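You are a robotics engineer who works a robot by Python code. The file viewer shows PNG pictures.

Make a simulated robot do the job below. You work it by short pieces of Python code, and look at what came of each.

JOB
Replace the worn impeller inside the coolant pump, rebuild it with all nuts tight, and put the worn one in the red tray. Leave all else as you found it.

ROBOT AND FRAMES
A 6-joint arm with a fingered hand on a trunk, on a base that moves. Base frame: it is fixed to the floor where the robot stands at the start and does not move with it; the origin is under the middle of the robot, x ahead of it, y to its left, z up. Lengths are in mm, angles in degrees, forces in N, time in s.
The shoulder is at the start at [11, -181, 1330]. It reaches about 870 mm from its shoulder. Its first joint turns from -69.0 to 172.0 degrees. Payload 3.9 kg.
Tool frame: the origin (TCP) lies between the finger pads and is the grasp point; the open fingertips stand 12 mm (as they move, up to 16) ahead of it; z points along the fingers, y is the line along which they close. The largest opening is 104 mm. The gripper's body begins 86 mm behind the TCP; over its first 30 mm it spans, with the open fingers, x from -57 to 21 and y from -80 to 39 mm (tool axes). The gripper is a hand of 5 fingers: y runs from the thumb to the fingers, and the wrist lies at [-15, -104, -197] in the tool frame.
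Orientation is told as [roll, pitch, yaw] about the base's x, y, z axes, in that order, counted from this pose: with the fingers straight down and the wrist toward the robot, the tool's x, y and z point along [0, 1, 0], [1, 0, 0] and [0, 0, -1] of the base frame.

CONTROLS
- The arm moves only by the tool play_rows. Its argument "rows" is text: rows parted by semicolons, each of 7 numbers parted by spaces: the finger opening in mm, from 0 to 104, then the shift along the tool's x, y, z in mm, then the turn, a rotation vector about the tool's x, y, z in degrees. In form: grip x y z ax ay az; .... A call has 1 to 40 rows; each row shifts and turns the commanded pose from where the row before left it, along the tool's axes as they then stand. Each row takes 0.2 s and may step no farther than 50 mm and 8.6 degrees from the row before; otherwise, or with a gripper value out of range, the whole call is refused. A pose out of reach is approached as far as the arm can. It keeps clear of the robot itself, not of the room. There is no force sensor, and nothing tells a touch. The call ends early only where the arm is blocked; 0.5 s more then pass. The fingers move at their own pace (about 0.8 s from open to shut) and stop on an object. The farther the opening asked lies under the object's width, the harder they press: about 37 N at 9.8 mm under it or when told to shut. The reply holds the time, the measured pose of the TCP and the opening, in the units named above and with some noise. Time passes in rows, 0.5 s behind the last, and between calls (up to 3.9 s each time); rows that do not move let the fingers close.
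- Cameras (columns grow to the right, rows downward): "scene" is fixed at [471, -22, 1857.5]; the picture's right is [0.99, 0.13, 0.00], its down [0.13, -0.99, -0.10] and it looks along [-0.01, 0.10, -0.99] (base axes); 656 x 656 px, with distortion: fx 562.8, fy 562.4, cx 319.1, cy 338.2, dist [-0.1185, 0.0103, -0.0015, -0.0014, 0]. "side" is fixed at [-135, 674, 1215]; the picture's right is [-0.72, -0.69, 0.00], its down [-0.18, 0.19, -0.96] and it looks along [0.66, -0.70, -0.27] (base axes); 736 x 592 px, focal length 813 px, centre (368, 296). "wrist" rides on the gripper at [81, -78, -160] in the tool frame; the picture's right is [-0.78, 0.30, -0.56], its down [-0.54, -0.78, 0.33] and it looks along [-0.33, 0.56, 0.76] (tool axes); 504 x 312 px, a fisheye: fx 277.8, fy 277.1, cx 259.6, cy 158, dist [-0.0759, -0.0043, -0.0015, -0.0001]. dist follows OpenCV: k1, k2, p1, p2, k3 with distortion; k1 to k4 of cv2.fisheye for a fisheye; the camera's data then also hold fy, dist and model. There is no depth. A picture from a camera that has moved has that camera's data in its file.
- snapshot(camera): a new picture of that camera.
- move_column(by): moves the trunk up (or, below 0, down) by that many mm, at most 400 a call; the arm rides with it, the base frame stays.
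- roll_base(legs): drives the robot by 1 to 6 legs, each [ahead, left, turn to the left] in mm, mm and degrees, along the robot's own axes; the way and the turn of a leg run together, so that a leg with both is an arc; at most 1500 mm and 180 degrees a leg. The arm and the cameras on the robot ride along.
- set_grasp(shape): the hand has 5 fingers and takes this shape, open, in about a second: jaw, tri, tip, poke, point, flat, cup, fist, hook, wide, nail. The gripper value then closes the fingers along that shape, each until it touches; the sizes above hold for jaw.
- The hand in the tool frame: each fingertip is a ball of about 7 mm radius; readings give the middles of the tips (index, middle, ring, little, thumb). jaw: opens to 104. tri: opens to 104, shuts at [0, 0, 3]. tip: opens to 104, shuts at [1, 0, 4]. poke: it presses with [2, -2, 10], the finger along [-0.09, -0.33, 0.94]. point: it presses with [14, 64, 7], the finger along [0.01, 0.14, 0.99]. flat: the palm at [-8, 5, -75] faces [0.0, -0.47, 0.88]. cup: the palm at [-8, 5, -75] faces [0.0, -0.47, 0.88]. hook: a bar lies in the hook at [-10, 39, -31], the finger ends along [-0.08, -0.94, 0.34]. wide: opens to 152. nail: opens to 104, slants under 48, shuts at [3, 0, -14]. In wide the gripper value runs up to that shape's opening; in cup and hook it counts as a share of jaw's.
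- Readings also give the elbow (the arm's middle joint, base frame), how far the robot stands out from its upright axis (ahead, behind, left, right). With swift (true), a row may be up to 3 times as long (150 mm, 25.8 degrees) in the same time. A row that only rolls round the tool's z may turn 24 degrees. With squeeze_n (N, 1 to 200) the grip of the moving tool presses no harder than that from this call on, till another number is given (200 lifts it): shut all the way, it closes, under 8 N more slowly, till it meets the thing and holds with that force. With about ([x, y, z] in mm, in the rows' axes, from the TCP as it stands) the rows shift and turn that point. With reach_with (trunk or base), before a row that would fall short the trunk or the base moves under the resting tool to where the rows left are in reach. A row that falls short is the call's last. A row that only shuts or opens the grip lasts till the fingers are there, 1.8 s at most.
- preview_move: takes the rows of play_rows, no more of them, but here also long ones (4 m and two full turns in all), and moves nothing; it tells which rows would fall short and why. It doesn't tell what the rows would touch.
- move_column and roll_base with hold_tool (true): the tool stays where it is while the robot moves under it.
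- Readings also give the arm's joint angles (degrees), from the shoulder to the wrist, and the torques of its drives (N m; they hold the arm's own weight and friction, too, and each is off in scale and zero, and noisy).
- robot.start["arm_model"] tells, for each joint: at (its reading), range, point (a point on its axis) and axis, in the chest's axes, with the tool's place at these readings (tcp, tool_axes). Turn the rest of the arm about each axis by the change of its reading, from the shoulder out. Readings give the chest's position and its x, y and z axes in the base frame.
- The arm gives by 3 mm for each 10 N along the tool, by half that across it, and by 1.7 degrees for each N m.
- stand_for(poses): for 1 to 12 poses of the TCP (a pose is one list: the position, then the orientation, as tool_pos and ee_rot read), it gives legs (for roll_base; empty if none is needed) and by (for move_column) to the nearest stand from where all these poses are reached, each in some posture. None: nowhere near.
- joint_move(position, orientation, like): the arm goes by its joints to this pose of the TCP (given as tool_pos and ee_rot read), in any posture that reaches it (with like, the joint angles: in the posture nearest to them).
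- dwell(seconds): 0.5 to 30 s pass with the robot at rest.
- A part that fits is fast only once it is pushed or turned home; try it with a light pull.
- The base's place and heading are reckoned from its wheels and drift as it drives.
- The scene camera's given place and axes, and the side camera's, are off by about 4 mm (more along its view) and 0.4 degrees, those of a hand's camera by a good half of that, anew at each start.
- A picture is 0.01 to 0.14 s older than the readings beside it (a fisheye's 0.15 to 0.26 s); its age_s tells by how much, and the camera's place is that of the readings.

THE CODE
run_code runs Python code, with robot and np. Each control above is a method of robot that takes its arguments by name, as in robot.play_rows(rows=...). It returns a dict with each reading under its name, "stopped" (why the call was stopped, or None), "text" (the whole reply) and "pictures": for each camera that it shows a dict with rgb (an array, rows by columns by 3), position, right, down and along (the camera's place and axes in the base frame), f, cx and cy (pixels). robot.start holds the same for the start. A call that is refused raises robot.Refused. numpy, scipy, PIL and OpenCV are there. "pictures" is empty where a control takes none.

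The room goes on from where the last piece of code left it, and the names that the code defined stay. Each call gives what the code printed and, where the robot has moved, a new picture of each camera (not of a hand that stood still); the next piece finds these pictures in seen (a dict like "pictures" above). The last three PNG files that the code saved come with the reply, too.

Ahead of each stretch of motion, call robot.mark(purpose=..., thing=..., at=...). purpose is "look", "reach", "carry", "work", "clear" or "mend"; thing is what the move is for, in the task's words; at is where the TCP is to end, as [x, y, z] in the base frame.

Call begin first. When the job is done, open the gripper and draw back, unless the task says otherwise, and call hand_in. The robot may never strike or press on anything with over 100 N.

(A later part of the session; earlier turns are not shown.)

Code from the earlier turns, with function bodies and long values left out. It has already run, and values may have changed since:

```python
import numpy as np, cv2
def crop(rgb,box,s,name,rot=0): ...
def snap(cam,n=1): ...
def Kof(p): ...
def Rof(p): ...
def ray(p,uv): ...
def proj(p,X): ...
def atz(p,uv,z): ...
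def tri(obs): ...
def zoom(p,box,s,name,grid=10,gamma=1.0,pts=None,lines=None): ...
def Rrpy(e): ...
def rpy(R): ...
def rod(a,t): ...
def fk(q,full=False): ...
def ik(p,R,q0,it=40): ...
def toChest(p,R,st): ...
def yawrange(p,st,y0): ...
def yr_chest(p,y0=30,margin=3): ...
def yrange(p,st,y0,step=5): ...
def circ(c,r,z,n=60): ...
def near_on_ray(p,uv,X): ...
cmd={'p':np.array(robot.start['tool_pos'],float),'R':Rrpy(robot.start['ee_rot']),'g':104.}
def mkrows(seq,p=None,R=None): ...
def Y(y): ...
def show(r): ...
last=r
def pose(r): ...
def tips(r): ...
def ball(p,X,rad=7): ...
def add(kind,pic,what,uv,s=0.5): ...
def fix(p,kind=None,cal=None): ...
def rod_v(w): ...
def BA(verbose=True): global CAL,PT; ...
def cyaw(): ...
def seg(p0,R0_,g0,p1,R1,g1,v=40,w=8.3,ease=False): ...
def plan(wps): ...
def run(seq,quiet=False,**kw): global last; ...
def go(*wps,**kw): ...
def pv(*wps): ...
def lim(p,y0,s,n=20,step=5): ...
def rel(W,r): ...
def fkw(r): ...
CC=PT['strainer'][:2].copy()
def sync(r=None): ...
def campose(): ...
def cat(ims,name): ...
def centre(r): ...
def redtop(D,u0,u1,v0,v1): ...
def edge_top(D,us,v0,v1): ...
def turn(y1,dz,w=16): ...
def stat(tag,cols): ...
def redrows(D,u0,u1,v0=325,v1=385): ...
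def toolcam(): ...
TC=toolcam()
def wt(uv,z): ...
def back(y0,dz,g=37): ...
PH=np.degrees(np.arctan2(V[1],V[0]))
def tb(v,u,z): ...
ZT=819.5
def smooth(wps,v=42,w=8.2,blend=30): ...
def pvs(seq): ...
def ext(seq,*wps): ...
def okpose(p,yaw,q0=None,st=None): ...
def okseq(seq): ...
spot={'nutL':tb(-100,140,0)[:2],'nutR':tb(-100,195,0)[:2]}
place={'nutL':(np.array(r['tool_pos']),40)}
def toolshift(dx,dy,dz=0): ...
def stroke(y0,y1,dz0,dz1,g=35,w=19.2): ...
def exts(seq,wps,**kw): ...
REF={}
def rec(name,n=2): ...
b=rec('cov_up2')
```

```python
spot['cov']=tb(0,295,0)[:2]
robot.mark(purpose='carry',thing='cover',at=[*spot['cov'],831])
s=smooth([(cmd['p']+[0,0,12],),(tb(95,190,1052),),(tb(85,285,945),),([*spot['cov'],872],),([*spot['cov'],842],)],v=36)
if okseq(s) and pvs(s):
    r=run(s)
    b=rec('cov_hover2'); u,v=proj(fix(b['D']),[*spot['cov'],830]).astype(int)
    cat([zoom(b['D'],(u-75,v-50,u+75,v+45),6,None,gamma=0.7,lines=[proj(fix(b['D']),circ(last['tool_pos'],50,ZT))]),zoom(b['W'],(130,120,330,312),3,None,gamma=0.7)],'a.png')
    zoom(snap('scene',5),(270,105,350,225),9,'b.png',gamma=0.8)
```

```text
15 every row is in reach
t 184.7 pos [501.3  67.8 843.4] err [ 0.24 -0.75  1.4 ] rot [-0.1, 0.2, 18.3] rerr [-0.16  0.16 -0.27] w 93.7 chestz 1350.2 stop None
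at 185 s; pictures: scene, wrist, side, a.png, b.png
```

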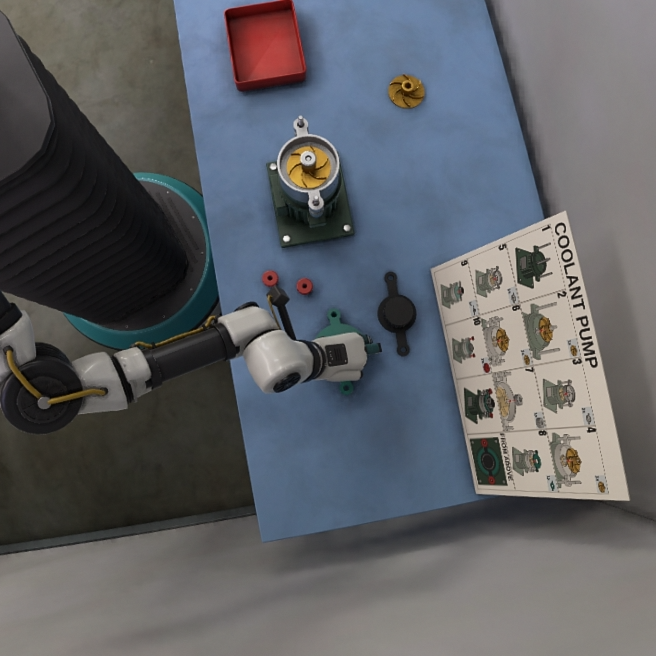

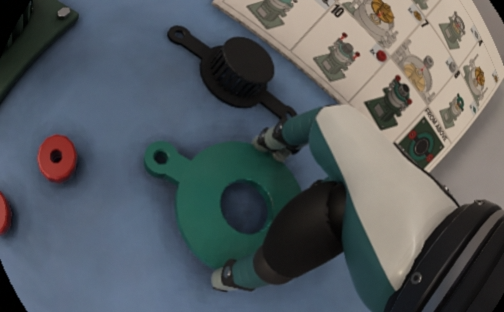

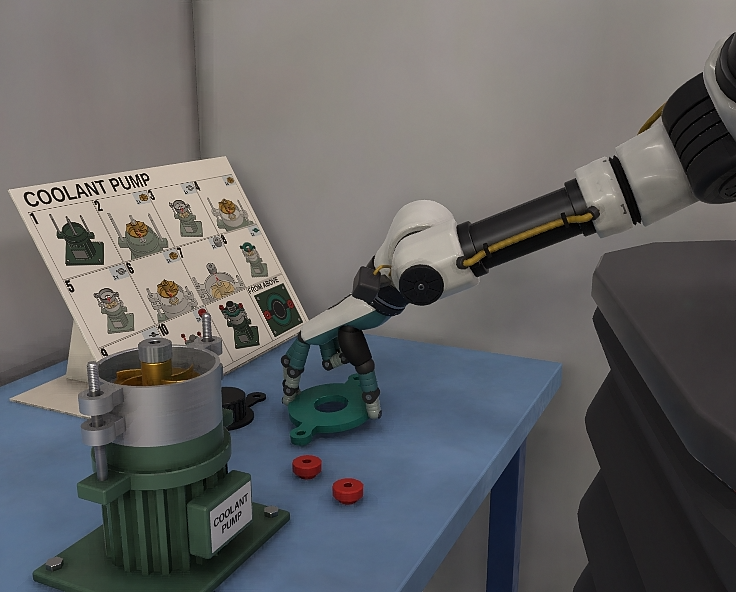

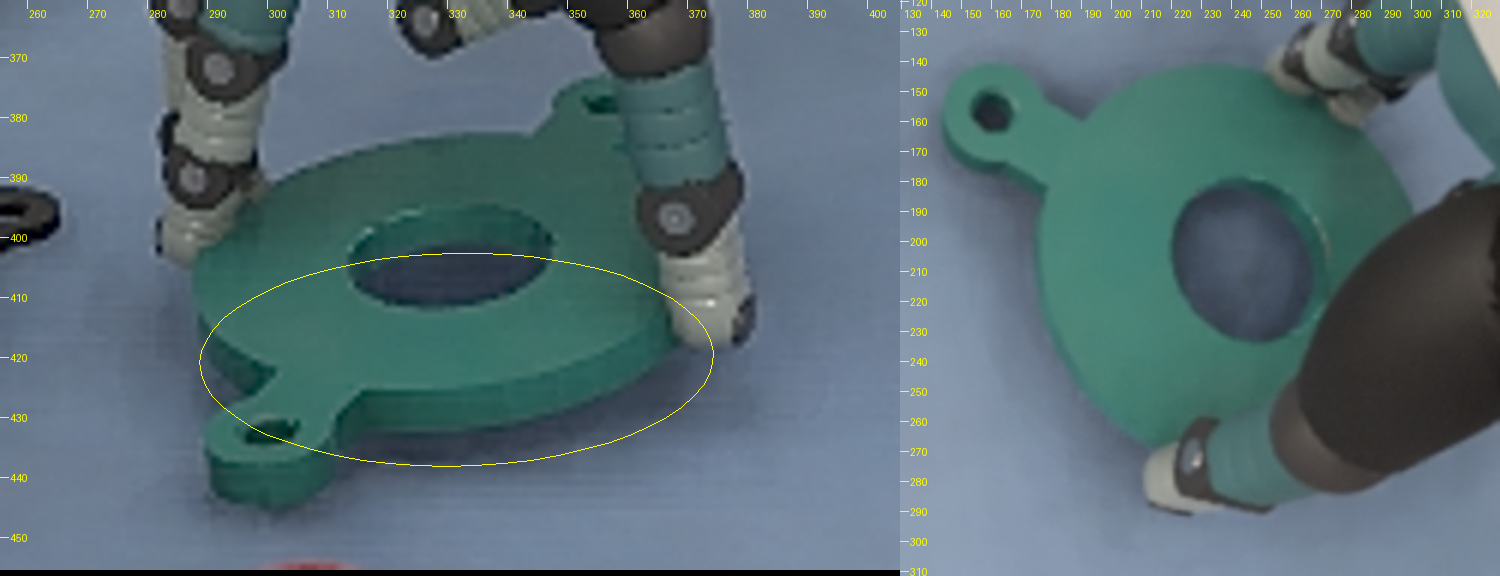

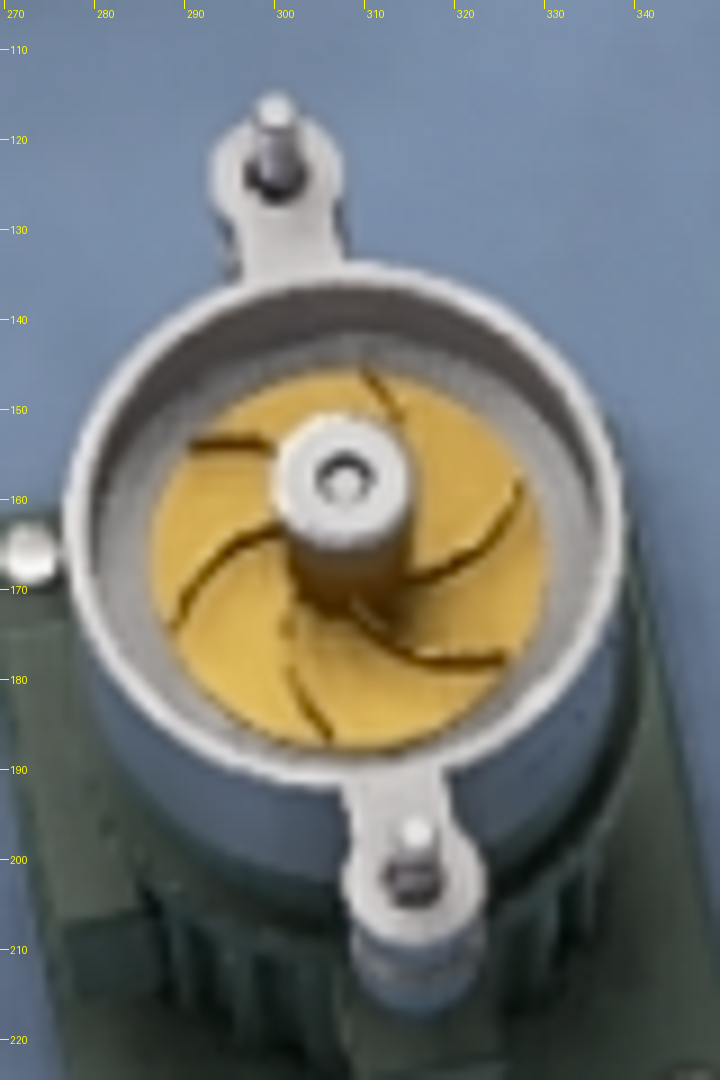

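```python
r=go((cmd['p']+[0,0,-12.6],None,None,4.2)); a=rec('cov_set'); print(r['fingertips'],r['joint torques'])
place['cov']=(np.array(r['tool_pos']),PH)
robot.mark(purpose='clear',thing='cover',at=[*spot['cov'],870])
go((None,None,104),(cmd['p']+[0,0,22],None,None,11),quiet=True)
b=rec('cov_left')
cat([zoom(a['D'],(270,370,400,460),5,None,gamma=0.7),zoom(b['D'],(270,370,400,460),5,None,gamma=0.7)],'a.png')
robot.mark(purpose='reach',thing='shaft nut',at=[*CC,1003])
s=smooth([([*spot['cov'],872],16,100),(tb(85,270,950),0,70),(tb(85,170,1050),-25,45),([*CC,1045],-48,40),([*CC,1024],-50,40)])
if okseq(s) and pvs(s):
    r=run(s)
    b=rec('sn_hover',3);W,D=b['W'],b['D'];print(last['fingertips'],campose()[0]); T=tips(r)
    cat([zoom(D,(100,290,220,390),6,None,gamma=0.7,lines=[ball(fix(D),x) for x in T]),zoom(W,(170,150,300,270),6,None,gamma=0.7,lines=[proj(TC,circ([0,0],12.5,r['tool_pos'][2]-1006))])],'b.png')
```

```text
t 185.6 pos [501.2  68.2 831.7] err [ 0.14 -0.35  2.3 ] rot [0.0, 0.1, 18.4] rerr [-0.03  0.09 -0.18] w 93.6 chestz 1350.2 stop None
[[9.3, 53.6, 3.6], [-8.1, 53.3, 4.9], [-24.8, -3.7, -66.4], [-36.7, -4.1, -71.7], [0.0, -53.7, 2.8]] [4.21, 13.48, 0.24, 3.42, -0.84, 0.72, 0.06]
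13 every row is in reach
t 193.5 pos [ 407.5  347.9 1026.8] err [ 0.41 -0.28  2.8 ] rot [-0.1, 0.0, -50.2] rerr [-0.06  0.08 -0.2 ] w 40.9 chestz 1350.8 stop None
[[8.4, 26.1, 4.0], [-10.1, 27.6, 3.7], [-23.9, -7.4, -54.4], [-36.1, -7.9, -61.5], [-0.1, -28.1, 2.6]] [ 405.35  348.36 1025.89]
at 194 s; pictures: scene, wrist, side, a.png, b.png
```

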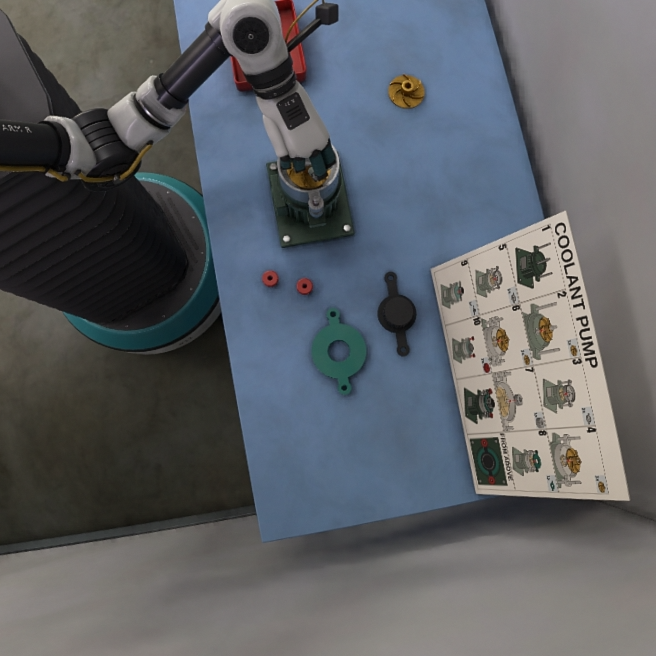

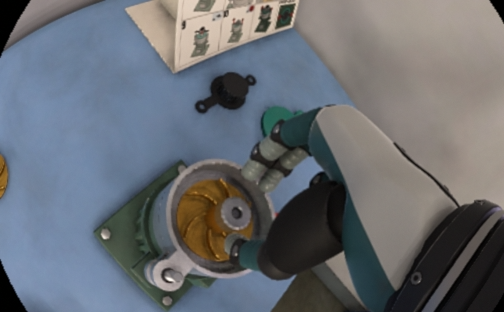

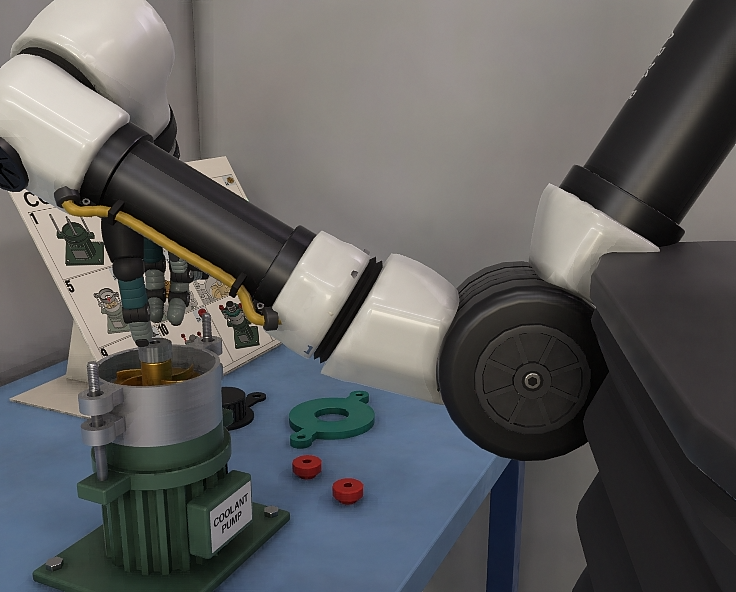

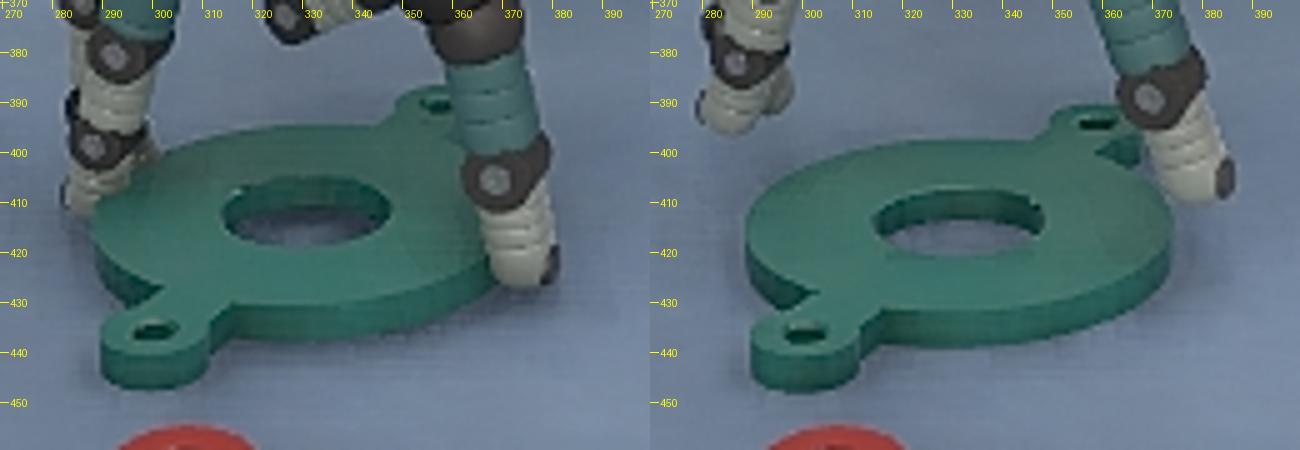

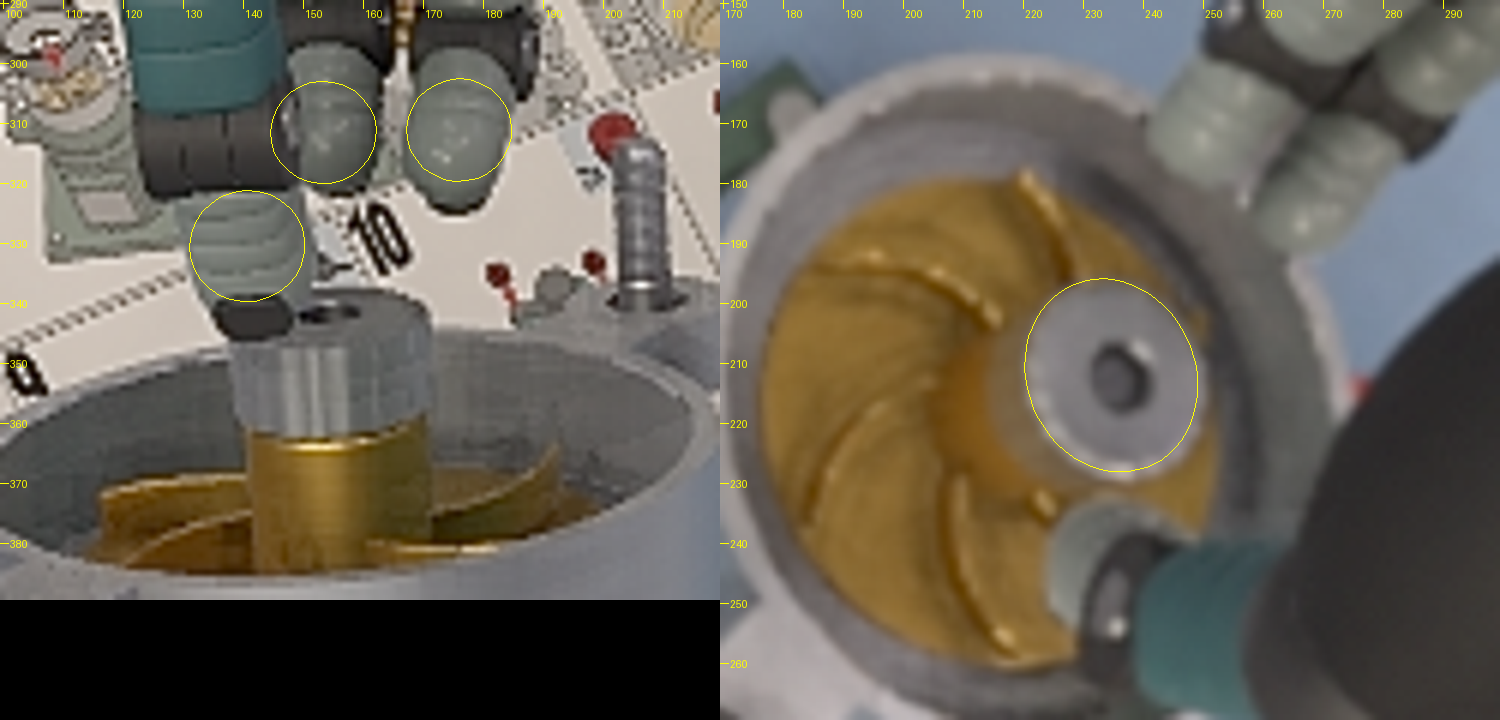

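```python
print(wt((236.6,212.5),18.3))
p1=toolshift(-0.5,-0.7,19.7)
go((p1+[0,0,7],-51,36,13),(p1,-52,36,8),(None,None,None),(None,None,10),squeeze_n=32,quiet=True); print(last['tool_pos'],last['fingertips'],centre(last))
a=rec('sn_grip',1)
robot.mark(purpose='work',thing='shaft nut',at=[*CC,1005])
go(*turn(128,0.6,17.5),quiet=True); totS=180
b=rec('sn_1',1); print(last['tool_pos'],last['fingertips'],centre(last),last['joint torques'])
cat([zoom(a['D'],(105,320,205,390),6,None,gamma=0.7),zoom(b['D'],(105,320,205,390),6,None,gamma=0.7)],'a.png')
cat([zoom(a['W'],(170,150,290,270),5,None,gamma=0.7),zoom(b['W'],(170,150,290,270),5,None,gamma=0.7)],'b.png')
```

```text
[-0.21 -0.85 18.3 ]
[406.4, 350.0, 1005.2] [[7.9, 15.7, 2.5], [-10.1, 14.7, 2.5], [-24.7, -8.2, -60.9], [-35.4, -6.2, -66.4], [-0.7, -16.3, 2.7]] (array([-0.3 ,  0.75]), np.float64(17.05209978599301), array([ 406.62,  349.23, 1002.63]))
[406.8, 348.4, 1006.0] [[8.0, 14.9, 3.7], [-10.1, 14.7, 2.5], [-25.0, -3.7, -65.7], [-37.2, -4.8, -70.4], [-0.7, -16.3, 2.7]] (array([-0.89,  0.57]), np.float64(16.867822779918797), array([ 407.15,  349.41, 1003.04])) [12.93, 6.09, 0.18, 6.28, 0.89, -0.04, 0.14]
at 198 s; pictures: scene, wrist, side, a.png, b.png
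```

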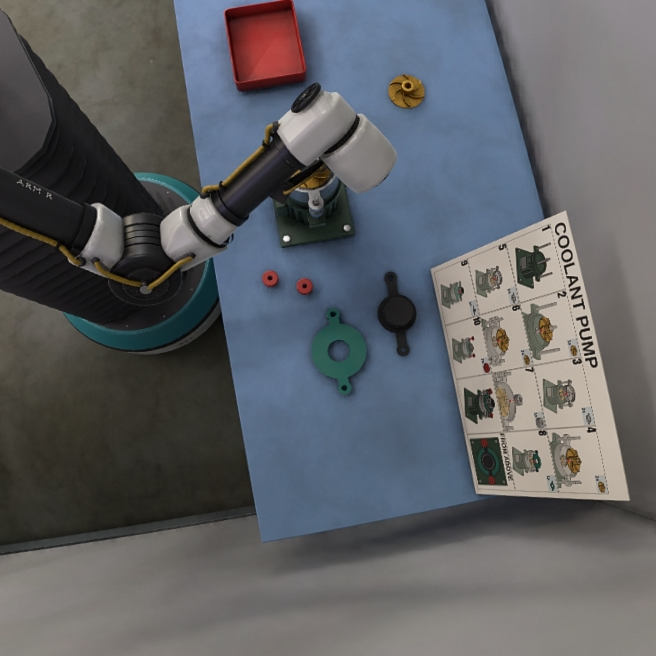

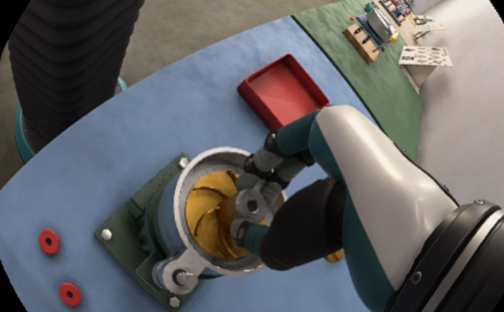

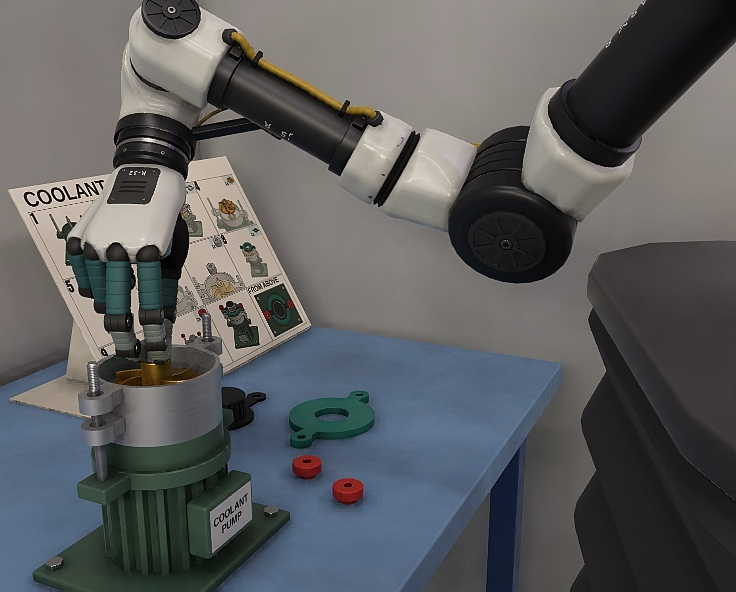

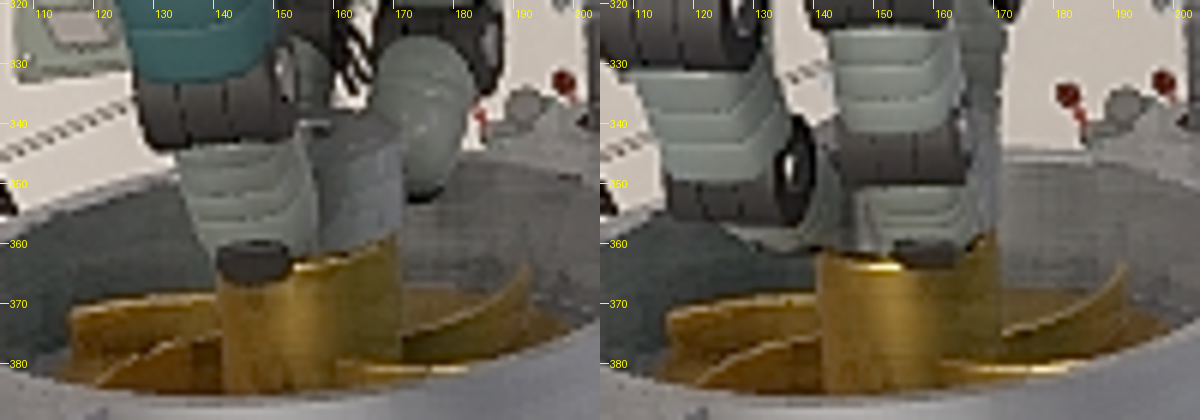

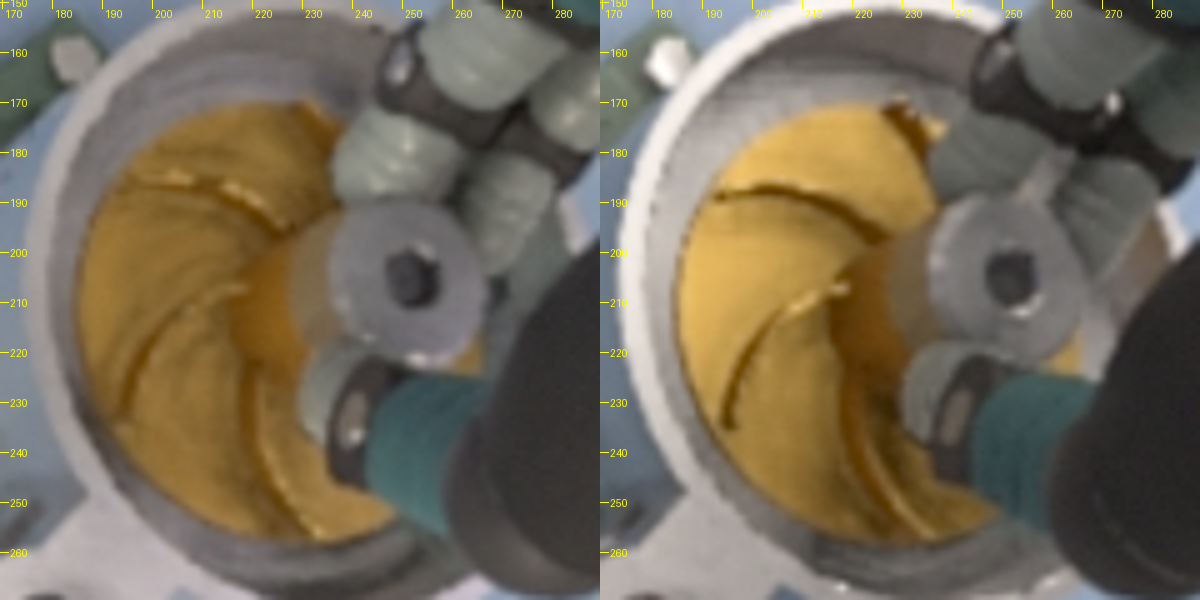

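```python
ims=[zoom(b['D'],(135,325,185,375),7,None,gamma=0.7)]
for i in range(2):
    go(*stroke(-52,128,0,0.62,g=33),squeeze_n=22,quiet=True); totS+=180
    D,W=stat(totS,None); print(centre(last)[:2]); ims.append(zoom(D,(135,325,185,375),7,None,gamma=0.7))
cat(ims,'a.png')
```

```text
360 cmdz 1005.52 z 1007.3 camz 1007.8 tipz 1004.5 xy [406.95 347.89] w 18.7 red  tau [5.27, 0.33, 6.02, 1.19, 0.59, 0.11]
(array([0.75, 1.06]), np.float64(17.42403122845305))
540 cmdz 1006.14 z 1008.3 camz 1007.7 tipz 1004.7 xy [406.34 348.25] w 16.1 red  tau [5.98, 0.26, 6.03, 0.7, 0.5, 0.09]
(array([ 0.56, -0.15]), np.float64(16.769105115393785))
at 211 s; pictures: scene, wrist, side, a.png
```

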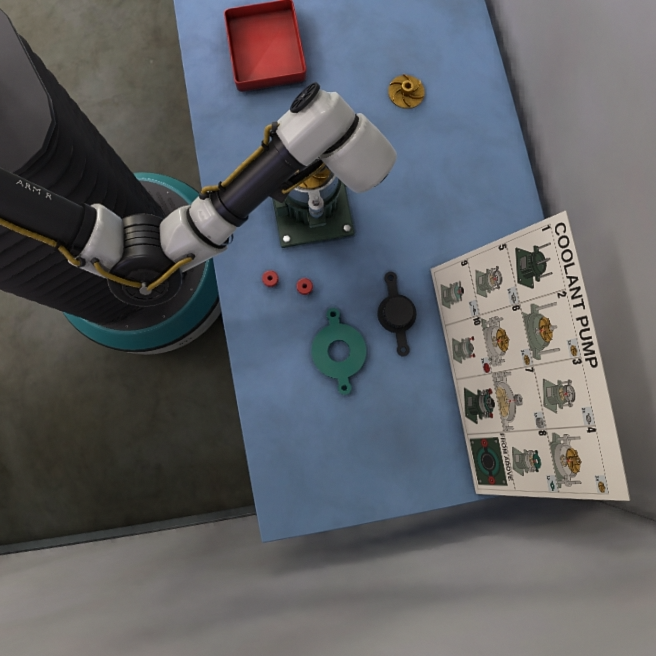

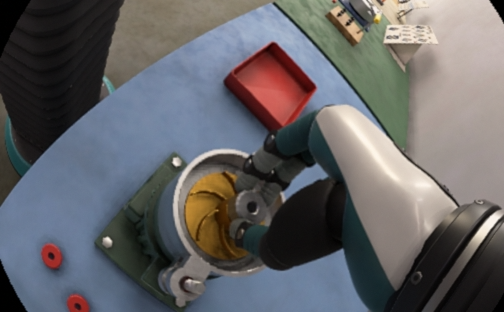

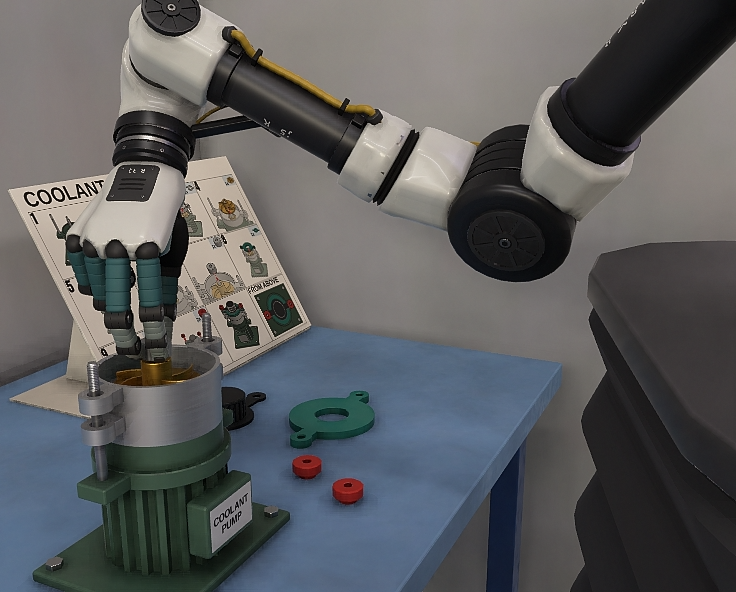

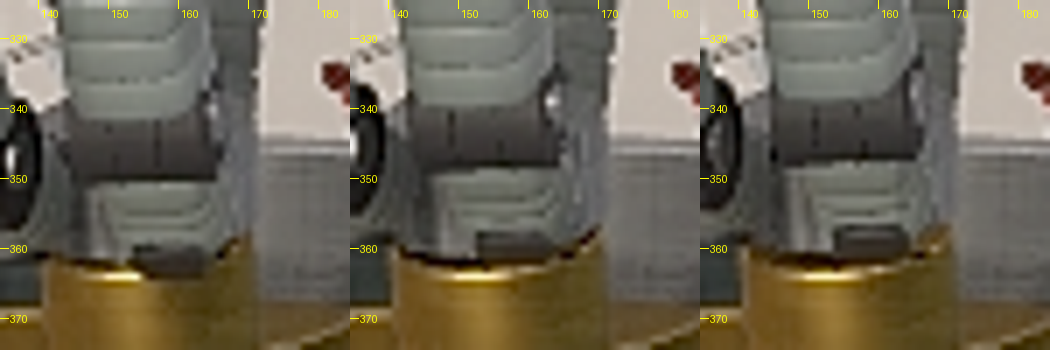

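```python
st_=stroke(-52,128,0,0.62,g=33)
go(*st_[:5],quiet=True); D=snap('side',3); W=snap('wrist',1); print(last['tool_pos'],last['ee_rot'],centre(last))
cat([zoom(REF['sn_grip']['D'],(135,325,185,375),10,None,gamma=0.7),zoom(D,(135,325,185,375),10,None,gamma=0.7),zoom(W,(215,175,285,240),7,None,gamma=0.7)],'a.png')
```

```text
[406.9, 351.1, 1006.4] [0.1, 0.1, -52.3] (array([-2.07,  1.17]), np.float64(17.189995665160502), array([ 405.98,  348.92, 1003.96]))
at 215 s; pictures: scene, wrist, side, a.png
```

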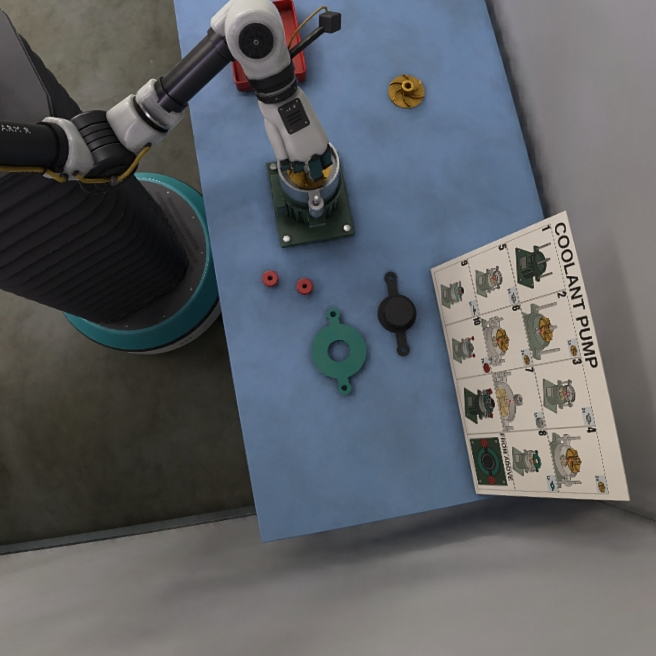

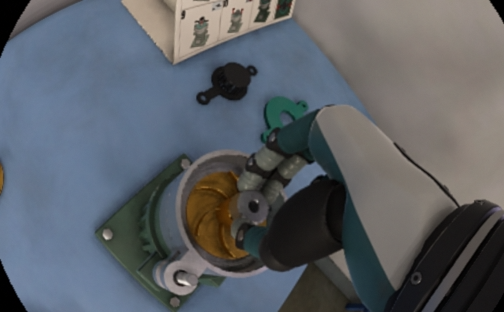

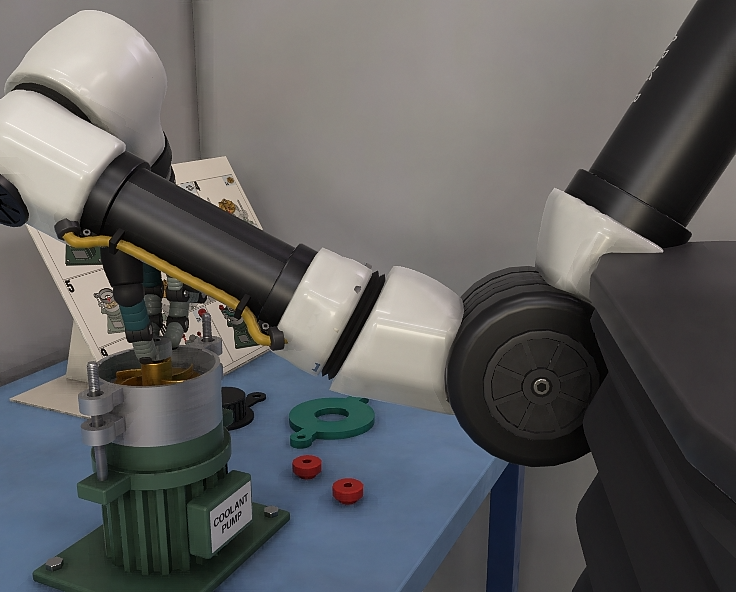

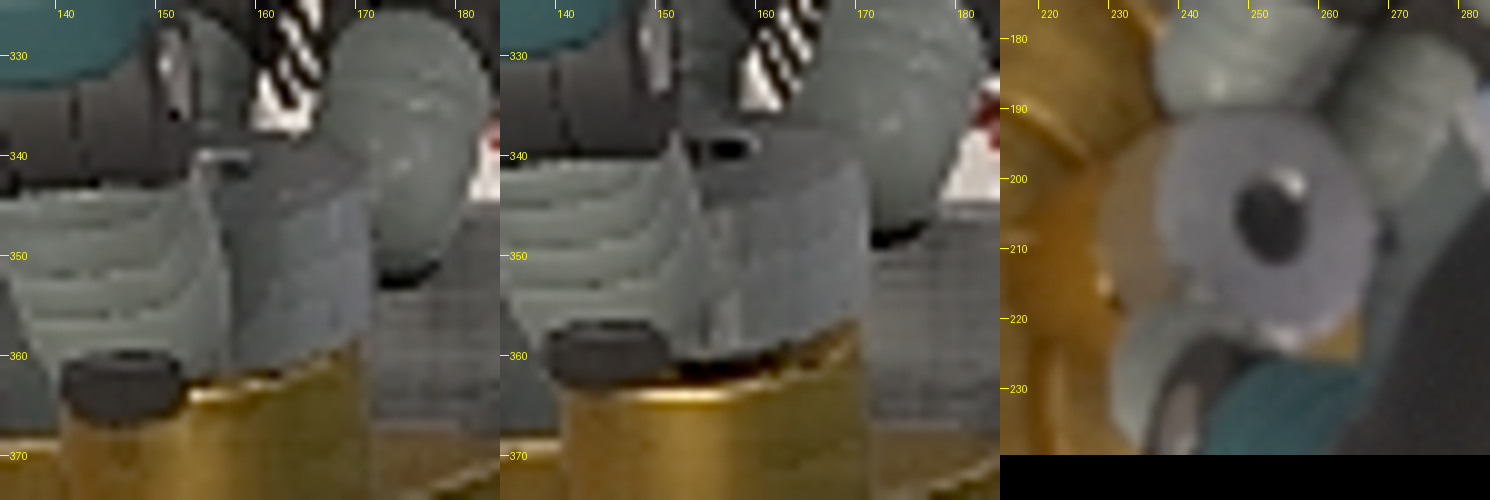

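```python
def gaprow(D):
    a=D['rgb'][345:366,166:169].astype(float); m=(a[...,2]/(a.sum(2)+1)).mean(1)   # grey nut is bluish, brass and gap are not
    v=a.mean((1,2)); i=np.argmax((m<0.30)|(v<50)); return 345+i
zS=cmd['p'][2]
go((cmd['p']+[0,0,2.2],-44,None),(None,128,None,None,19.2),quiet=True); totS+=180
ims=[]
for i in range(5):
    D,W=stat(totS,None); g=gaprow(D); exp=360.3-totS/180*0.76; print(g,round(exp,1)); ims.append(zoom(D,(135,325,185,375),6,None,gamma=0.7))
    if g<exp-1.2 or totS>=1260: break
    go(*stroke(-52,128,-1.6,2.2,g=33),squeeze_n=22,quiet=True); totS+=180
cat(ims,'a.png')
```

```text
720 cmdz 1008.34 z 1009.4 camz 1008.7 tipz 1006.8 xy [407.01 349.51] w 19.3 red  tau [6.11, 0.5, 6.29, 0.7, 0.89, -0.02]
357 357.3
900 cmdz 1008.94 z 1008.8 camz 1009.1 tipz 1006.0 xy [409.11 348.35] w 17.6 red  tau [7.23, 0.33, 7.08, 0.69, 0.66, 0.08]
356 356.5
1080 cmdz 1009.54 z 1010.6 camz 1009.3 tipz 1007.4 xy [408.01 348.77] w 16.7 red  tau [6.16, 0.19, 6.55, 0.75, 0.79, 0.03]
354 355.7
at 231 s; pictures: scene, wrist, side, a.png
```

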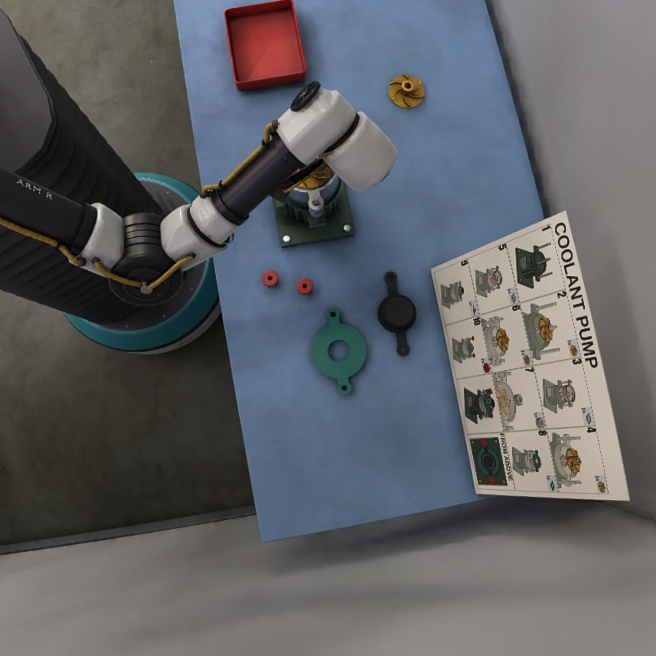

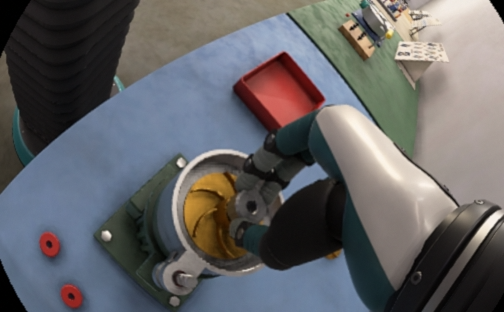

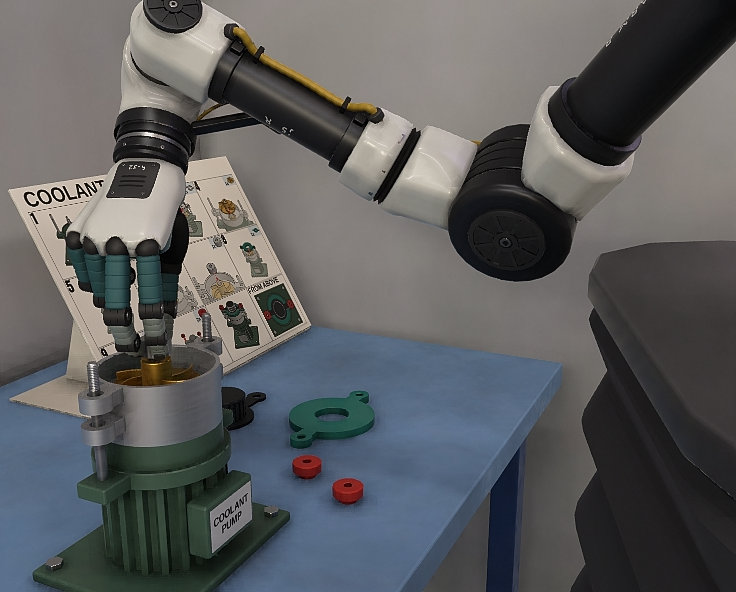

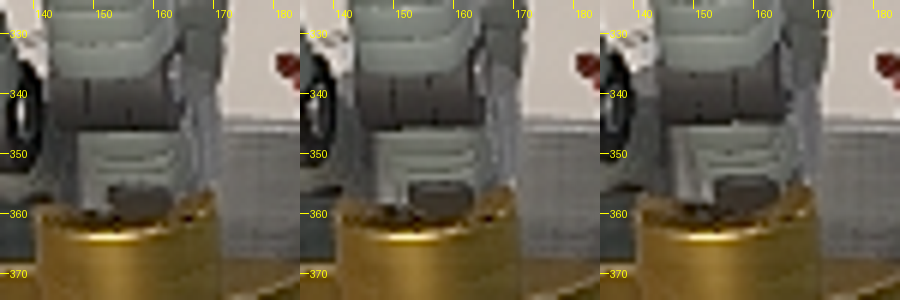

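```python
def fingrow(D):
    a=D['rgb'][325:352,152:160].astype(float).mean((1,2)); d=np.diff(a); i=np.argmax(d); w=np.clip(d[i-1:i+2],0,None); return round(325.5+(w*np.arange(i-1,i+2)).sum()/w.sum(),2)
f0=fingrow(D); print(f0); ims=[ims[-1]]
for i in range(2):
    go(*stroke(-52,128,-1.6,2.2,g=33),squeeze_n=22,quiet=True); totS+=180
    D,W=stat(totS,None); f=fingrow(D); print(f,gaprow(D)); ims.append(zoom(D,(135,325,185,375),6,None,gamma=0.7))
    if f<f0-2: break
    f0=f
cat(ims,'a.png')
```

```text
345.37
1260 cmdz 1010.14 z 1010.7 camz 1010.8 tipz 1007.2 xy [406.81 349.83] w 16.0 red  tau [7.15, 0.59, 6.61, 0.56, 0.34, 0.06]
344.1 355
1440 cmdz 1010.74 z 1011.3 camz 1010.4 tipz 1008.6 xy [405.83 349.81] w 17.8 red  tau [6.35, 0.45, 6.75, 0.78, 0.15, 0.17]
343.03 354
at 245 s; pictures: scene, wrist, side, a.png
```

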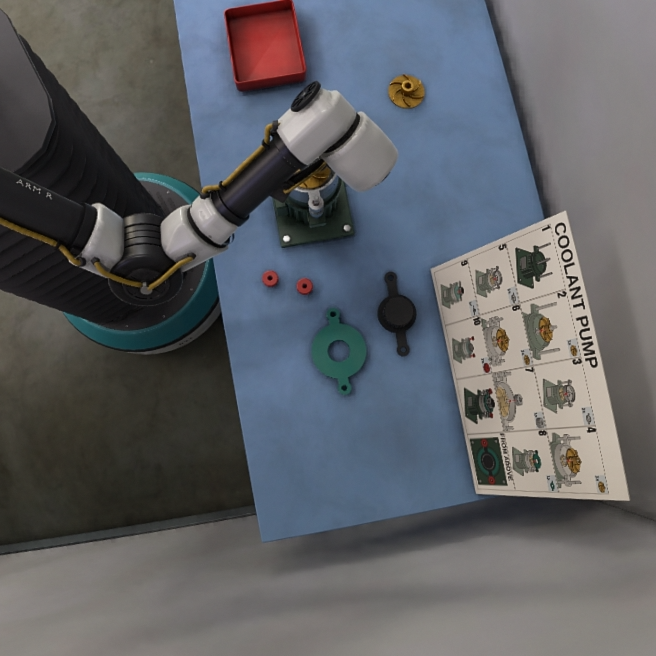

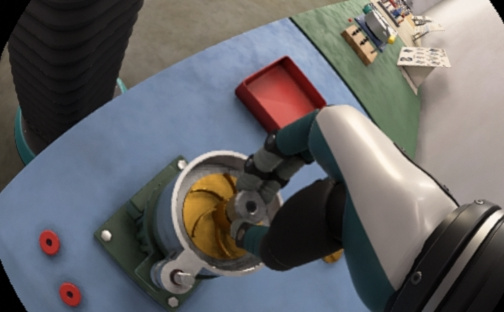

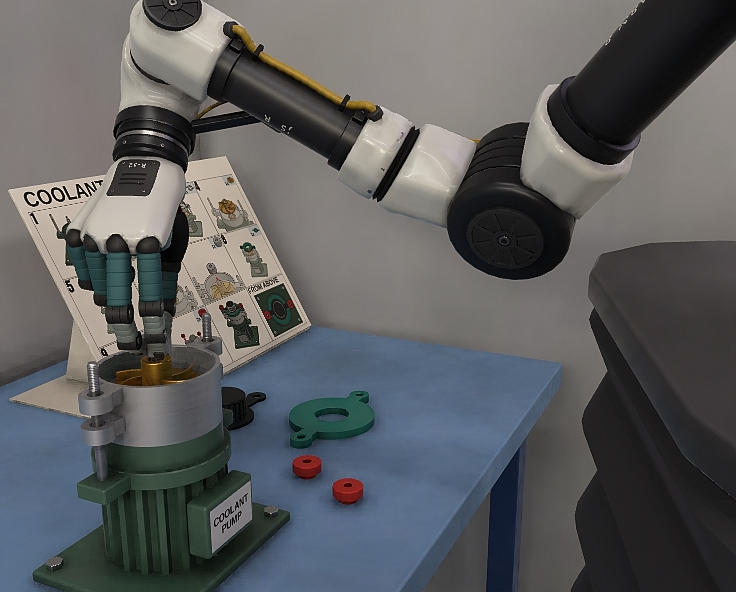

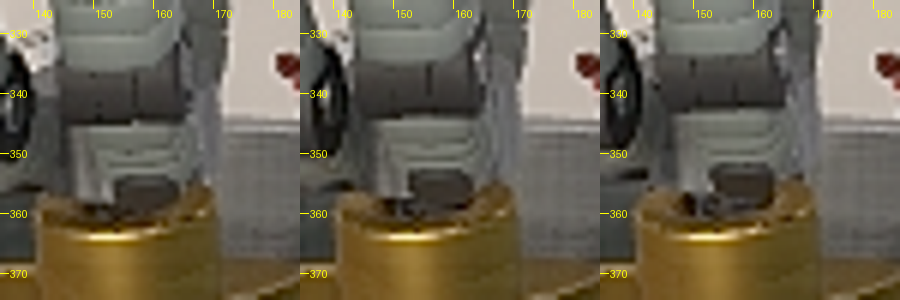

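```python
go((cmd['p']+[0,0,3],None,None),(None,),quiet=True)
D,W=stat(totS,None); print(fingrow(D),gaprow(D),last['fingertips']); cat([ims[-1],zoom(D,(135,325,185,375),6,None,gamma=0.7),zoom(W,(215,175,285,240),5,None,gamma=0.7)],'a.png')
```

```text
1440 cmdz 1013.74 z 1011.3 camz 1011.2 tipz 1008.5 xy [408.51 348.18] w 16.9 red  tau [7.63, 0.22, 7.61, 0.91, 0.67, 0.25]
342.5 354 [[8.0, 14.5, 3.7], [-8.9, 15.3, 2.8], [-24.9, -5.0, -64.6], [-37.5, -6.5, -69.4], [0.3, -17.7, 1.9]]
at 245 s; pictures: scene, wrist, side, a.png
```

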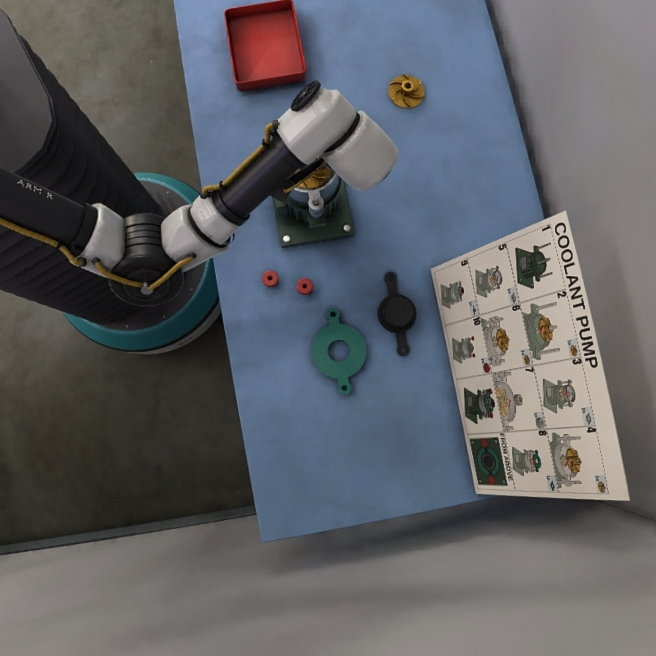

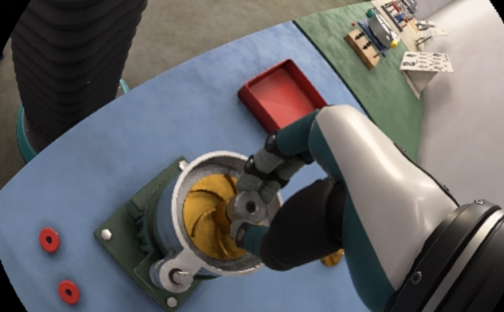

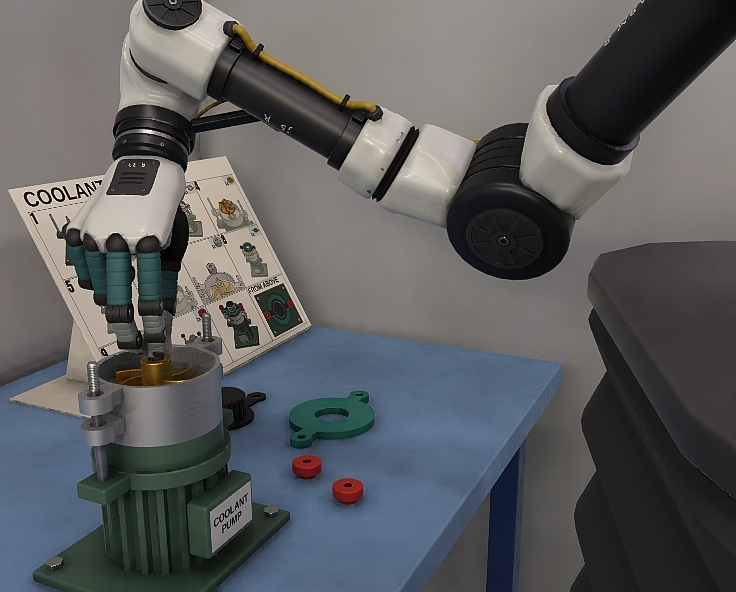

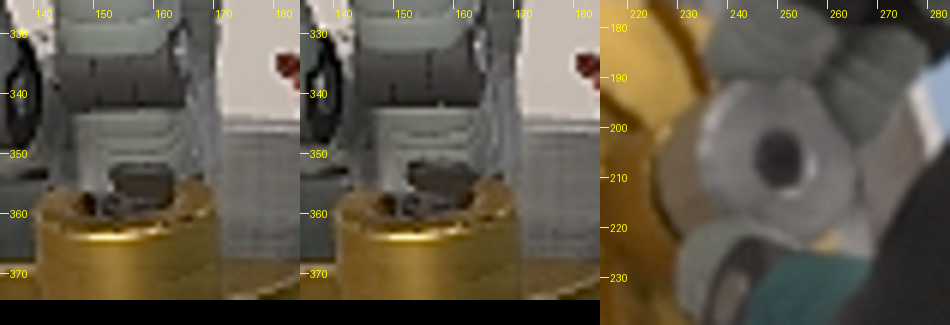

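```python
ims=[];f0=342.8
for i in range(4):
    go(*stroke(-52,128,-5.0 if i==0 else -3.0,3.6,g=33),squeeze_n=22,quiet=True); totS+=180
    D,W=stat(totS,None); f=fingrow(D); print(f,gaprow(D)); ims.append(zoom(D,(135,325,185,375),6,None,gamma=0.7))
    if f<f0-2: break
    f0=f
cat(ims,'a.png')
```

```text
1620 cmdz 1012.34 z 1013.6 camz 1012.5 tipz 1011.1 xy [407.35 350.46] w 18.5 red  tau [6.96, 0.27, 5.9, 0.66, 0.46, 0.06]
341.5 354
1800 cmdz 1012.94 z 1014.2 camz 1013.2 tipz 1010.4 xy [407.9  349.66] w 16.4 red  tau [8.15, 0.13, 5.33, 0.07, 0.32, 0.04]
340.14 353
1980 cmdz 1013.54 z 1014.5 camz 1013.8 tipz 1010.8 xy [406.69 348.3 ] w 15.4 red  tau [8.27, 0.23, 5.19, 0.29, -0.32, 0.1]
340.5 353
2160 cmdz 1014.14 z 1014.4 camz 1013.9 tipz 1011.2 xy [405.89 348.88] w 17.1 red  tau [7.63, 0.33, 5.36, 0.23, -0.12, 0.07]
339.5 353
at 272 s; pictures: scene, wrist, side, a.png
```

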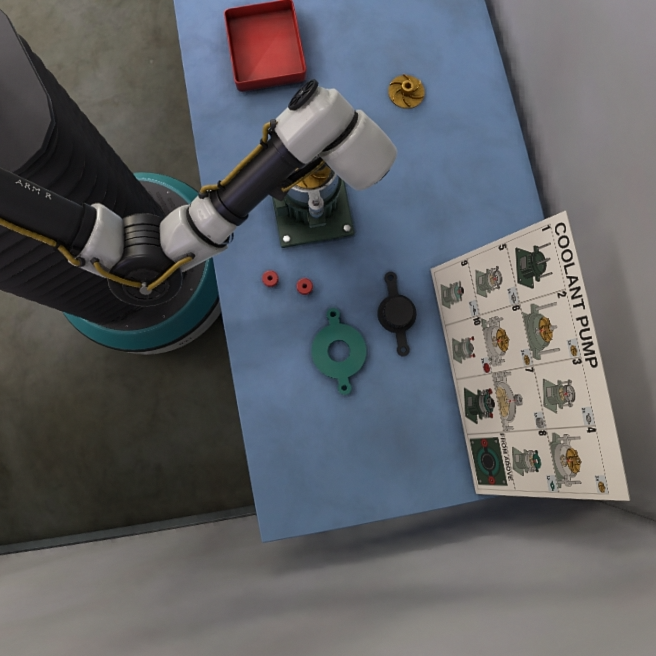

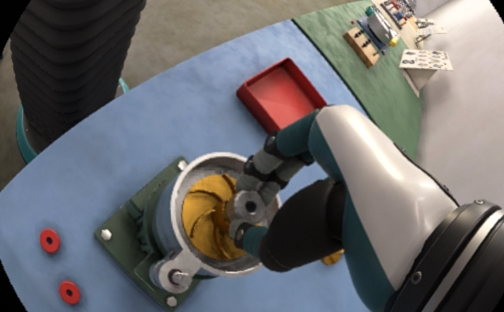

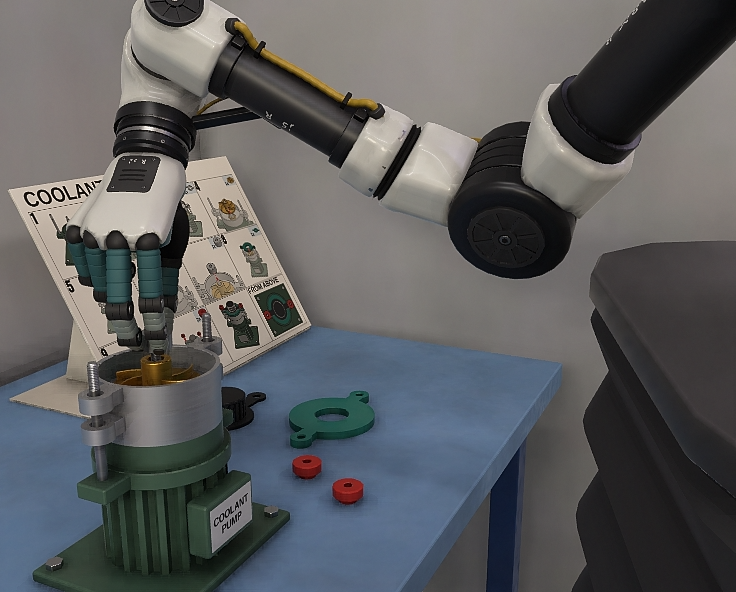

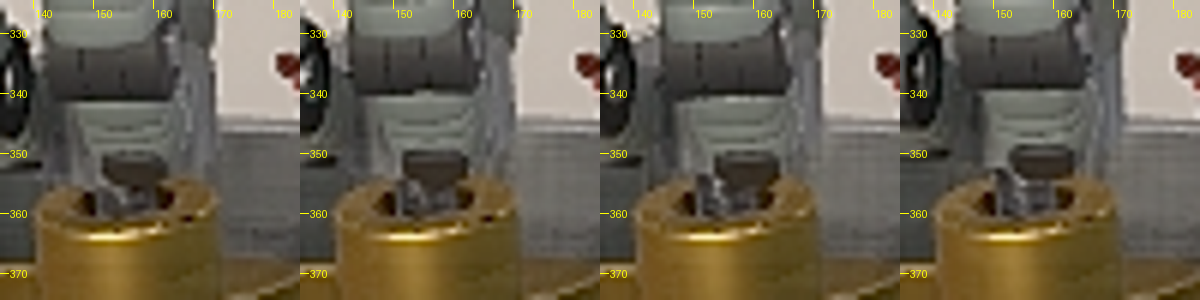

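```python
robot.mark(purpose='carry',thing='shaft nut',at=list(tb(35,150,833)))
go((cmd['p']+[0,0,4],None,None),(None,),quiet=True)
D,W=stat(totS,None); f=fingrow(D); print(f)
if f<336.5:
    go((cmd['p']+[0,0,6],None,None),(None,),quiet=True); D,W=stat(totS,None); a=rec('sn_up')
cat([zoom(D,(125,310,195,375),7,None,gamma=0.7),zoom(W,(205,175,285,240),7,None,gamma=0.7)],'a.png')
```

```text
2160 cmdz 1018.14 z 1018.1 camz 1017.6 tipz 1014.9 xy [406.28 349.24] w 15.9 red  tau [8.11, 0.3, 5.72, 0.19, 0.26, 0.06]
335.5
2160 cmdz 1024.14 z 1024.9 camz 1023.9 tipz 1021.7 xy [406.78 346.74] w 15.9 red  tau [8.3, 0.12, 5.74, 0.17, 0.36, 0.1]
at 274 s; pictures: scene, wrist, side, a.png
```

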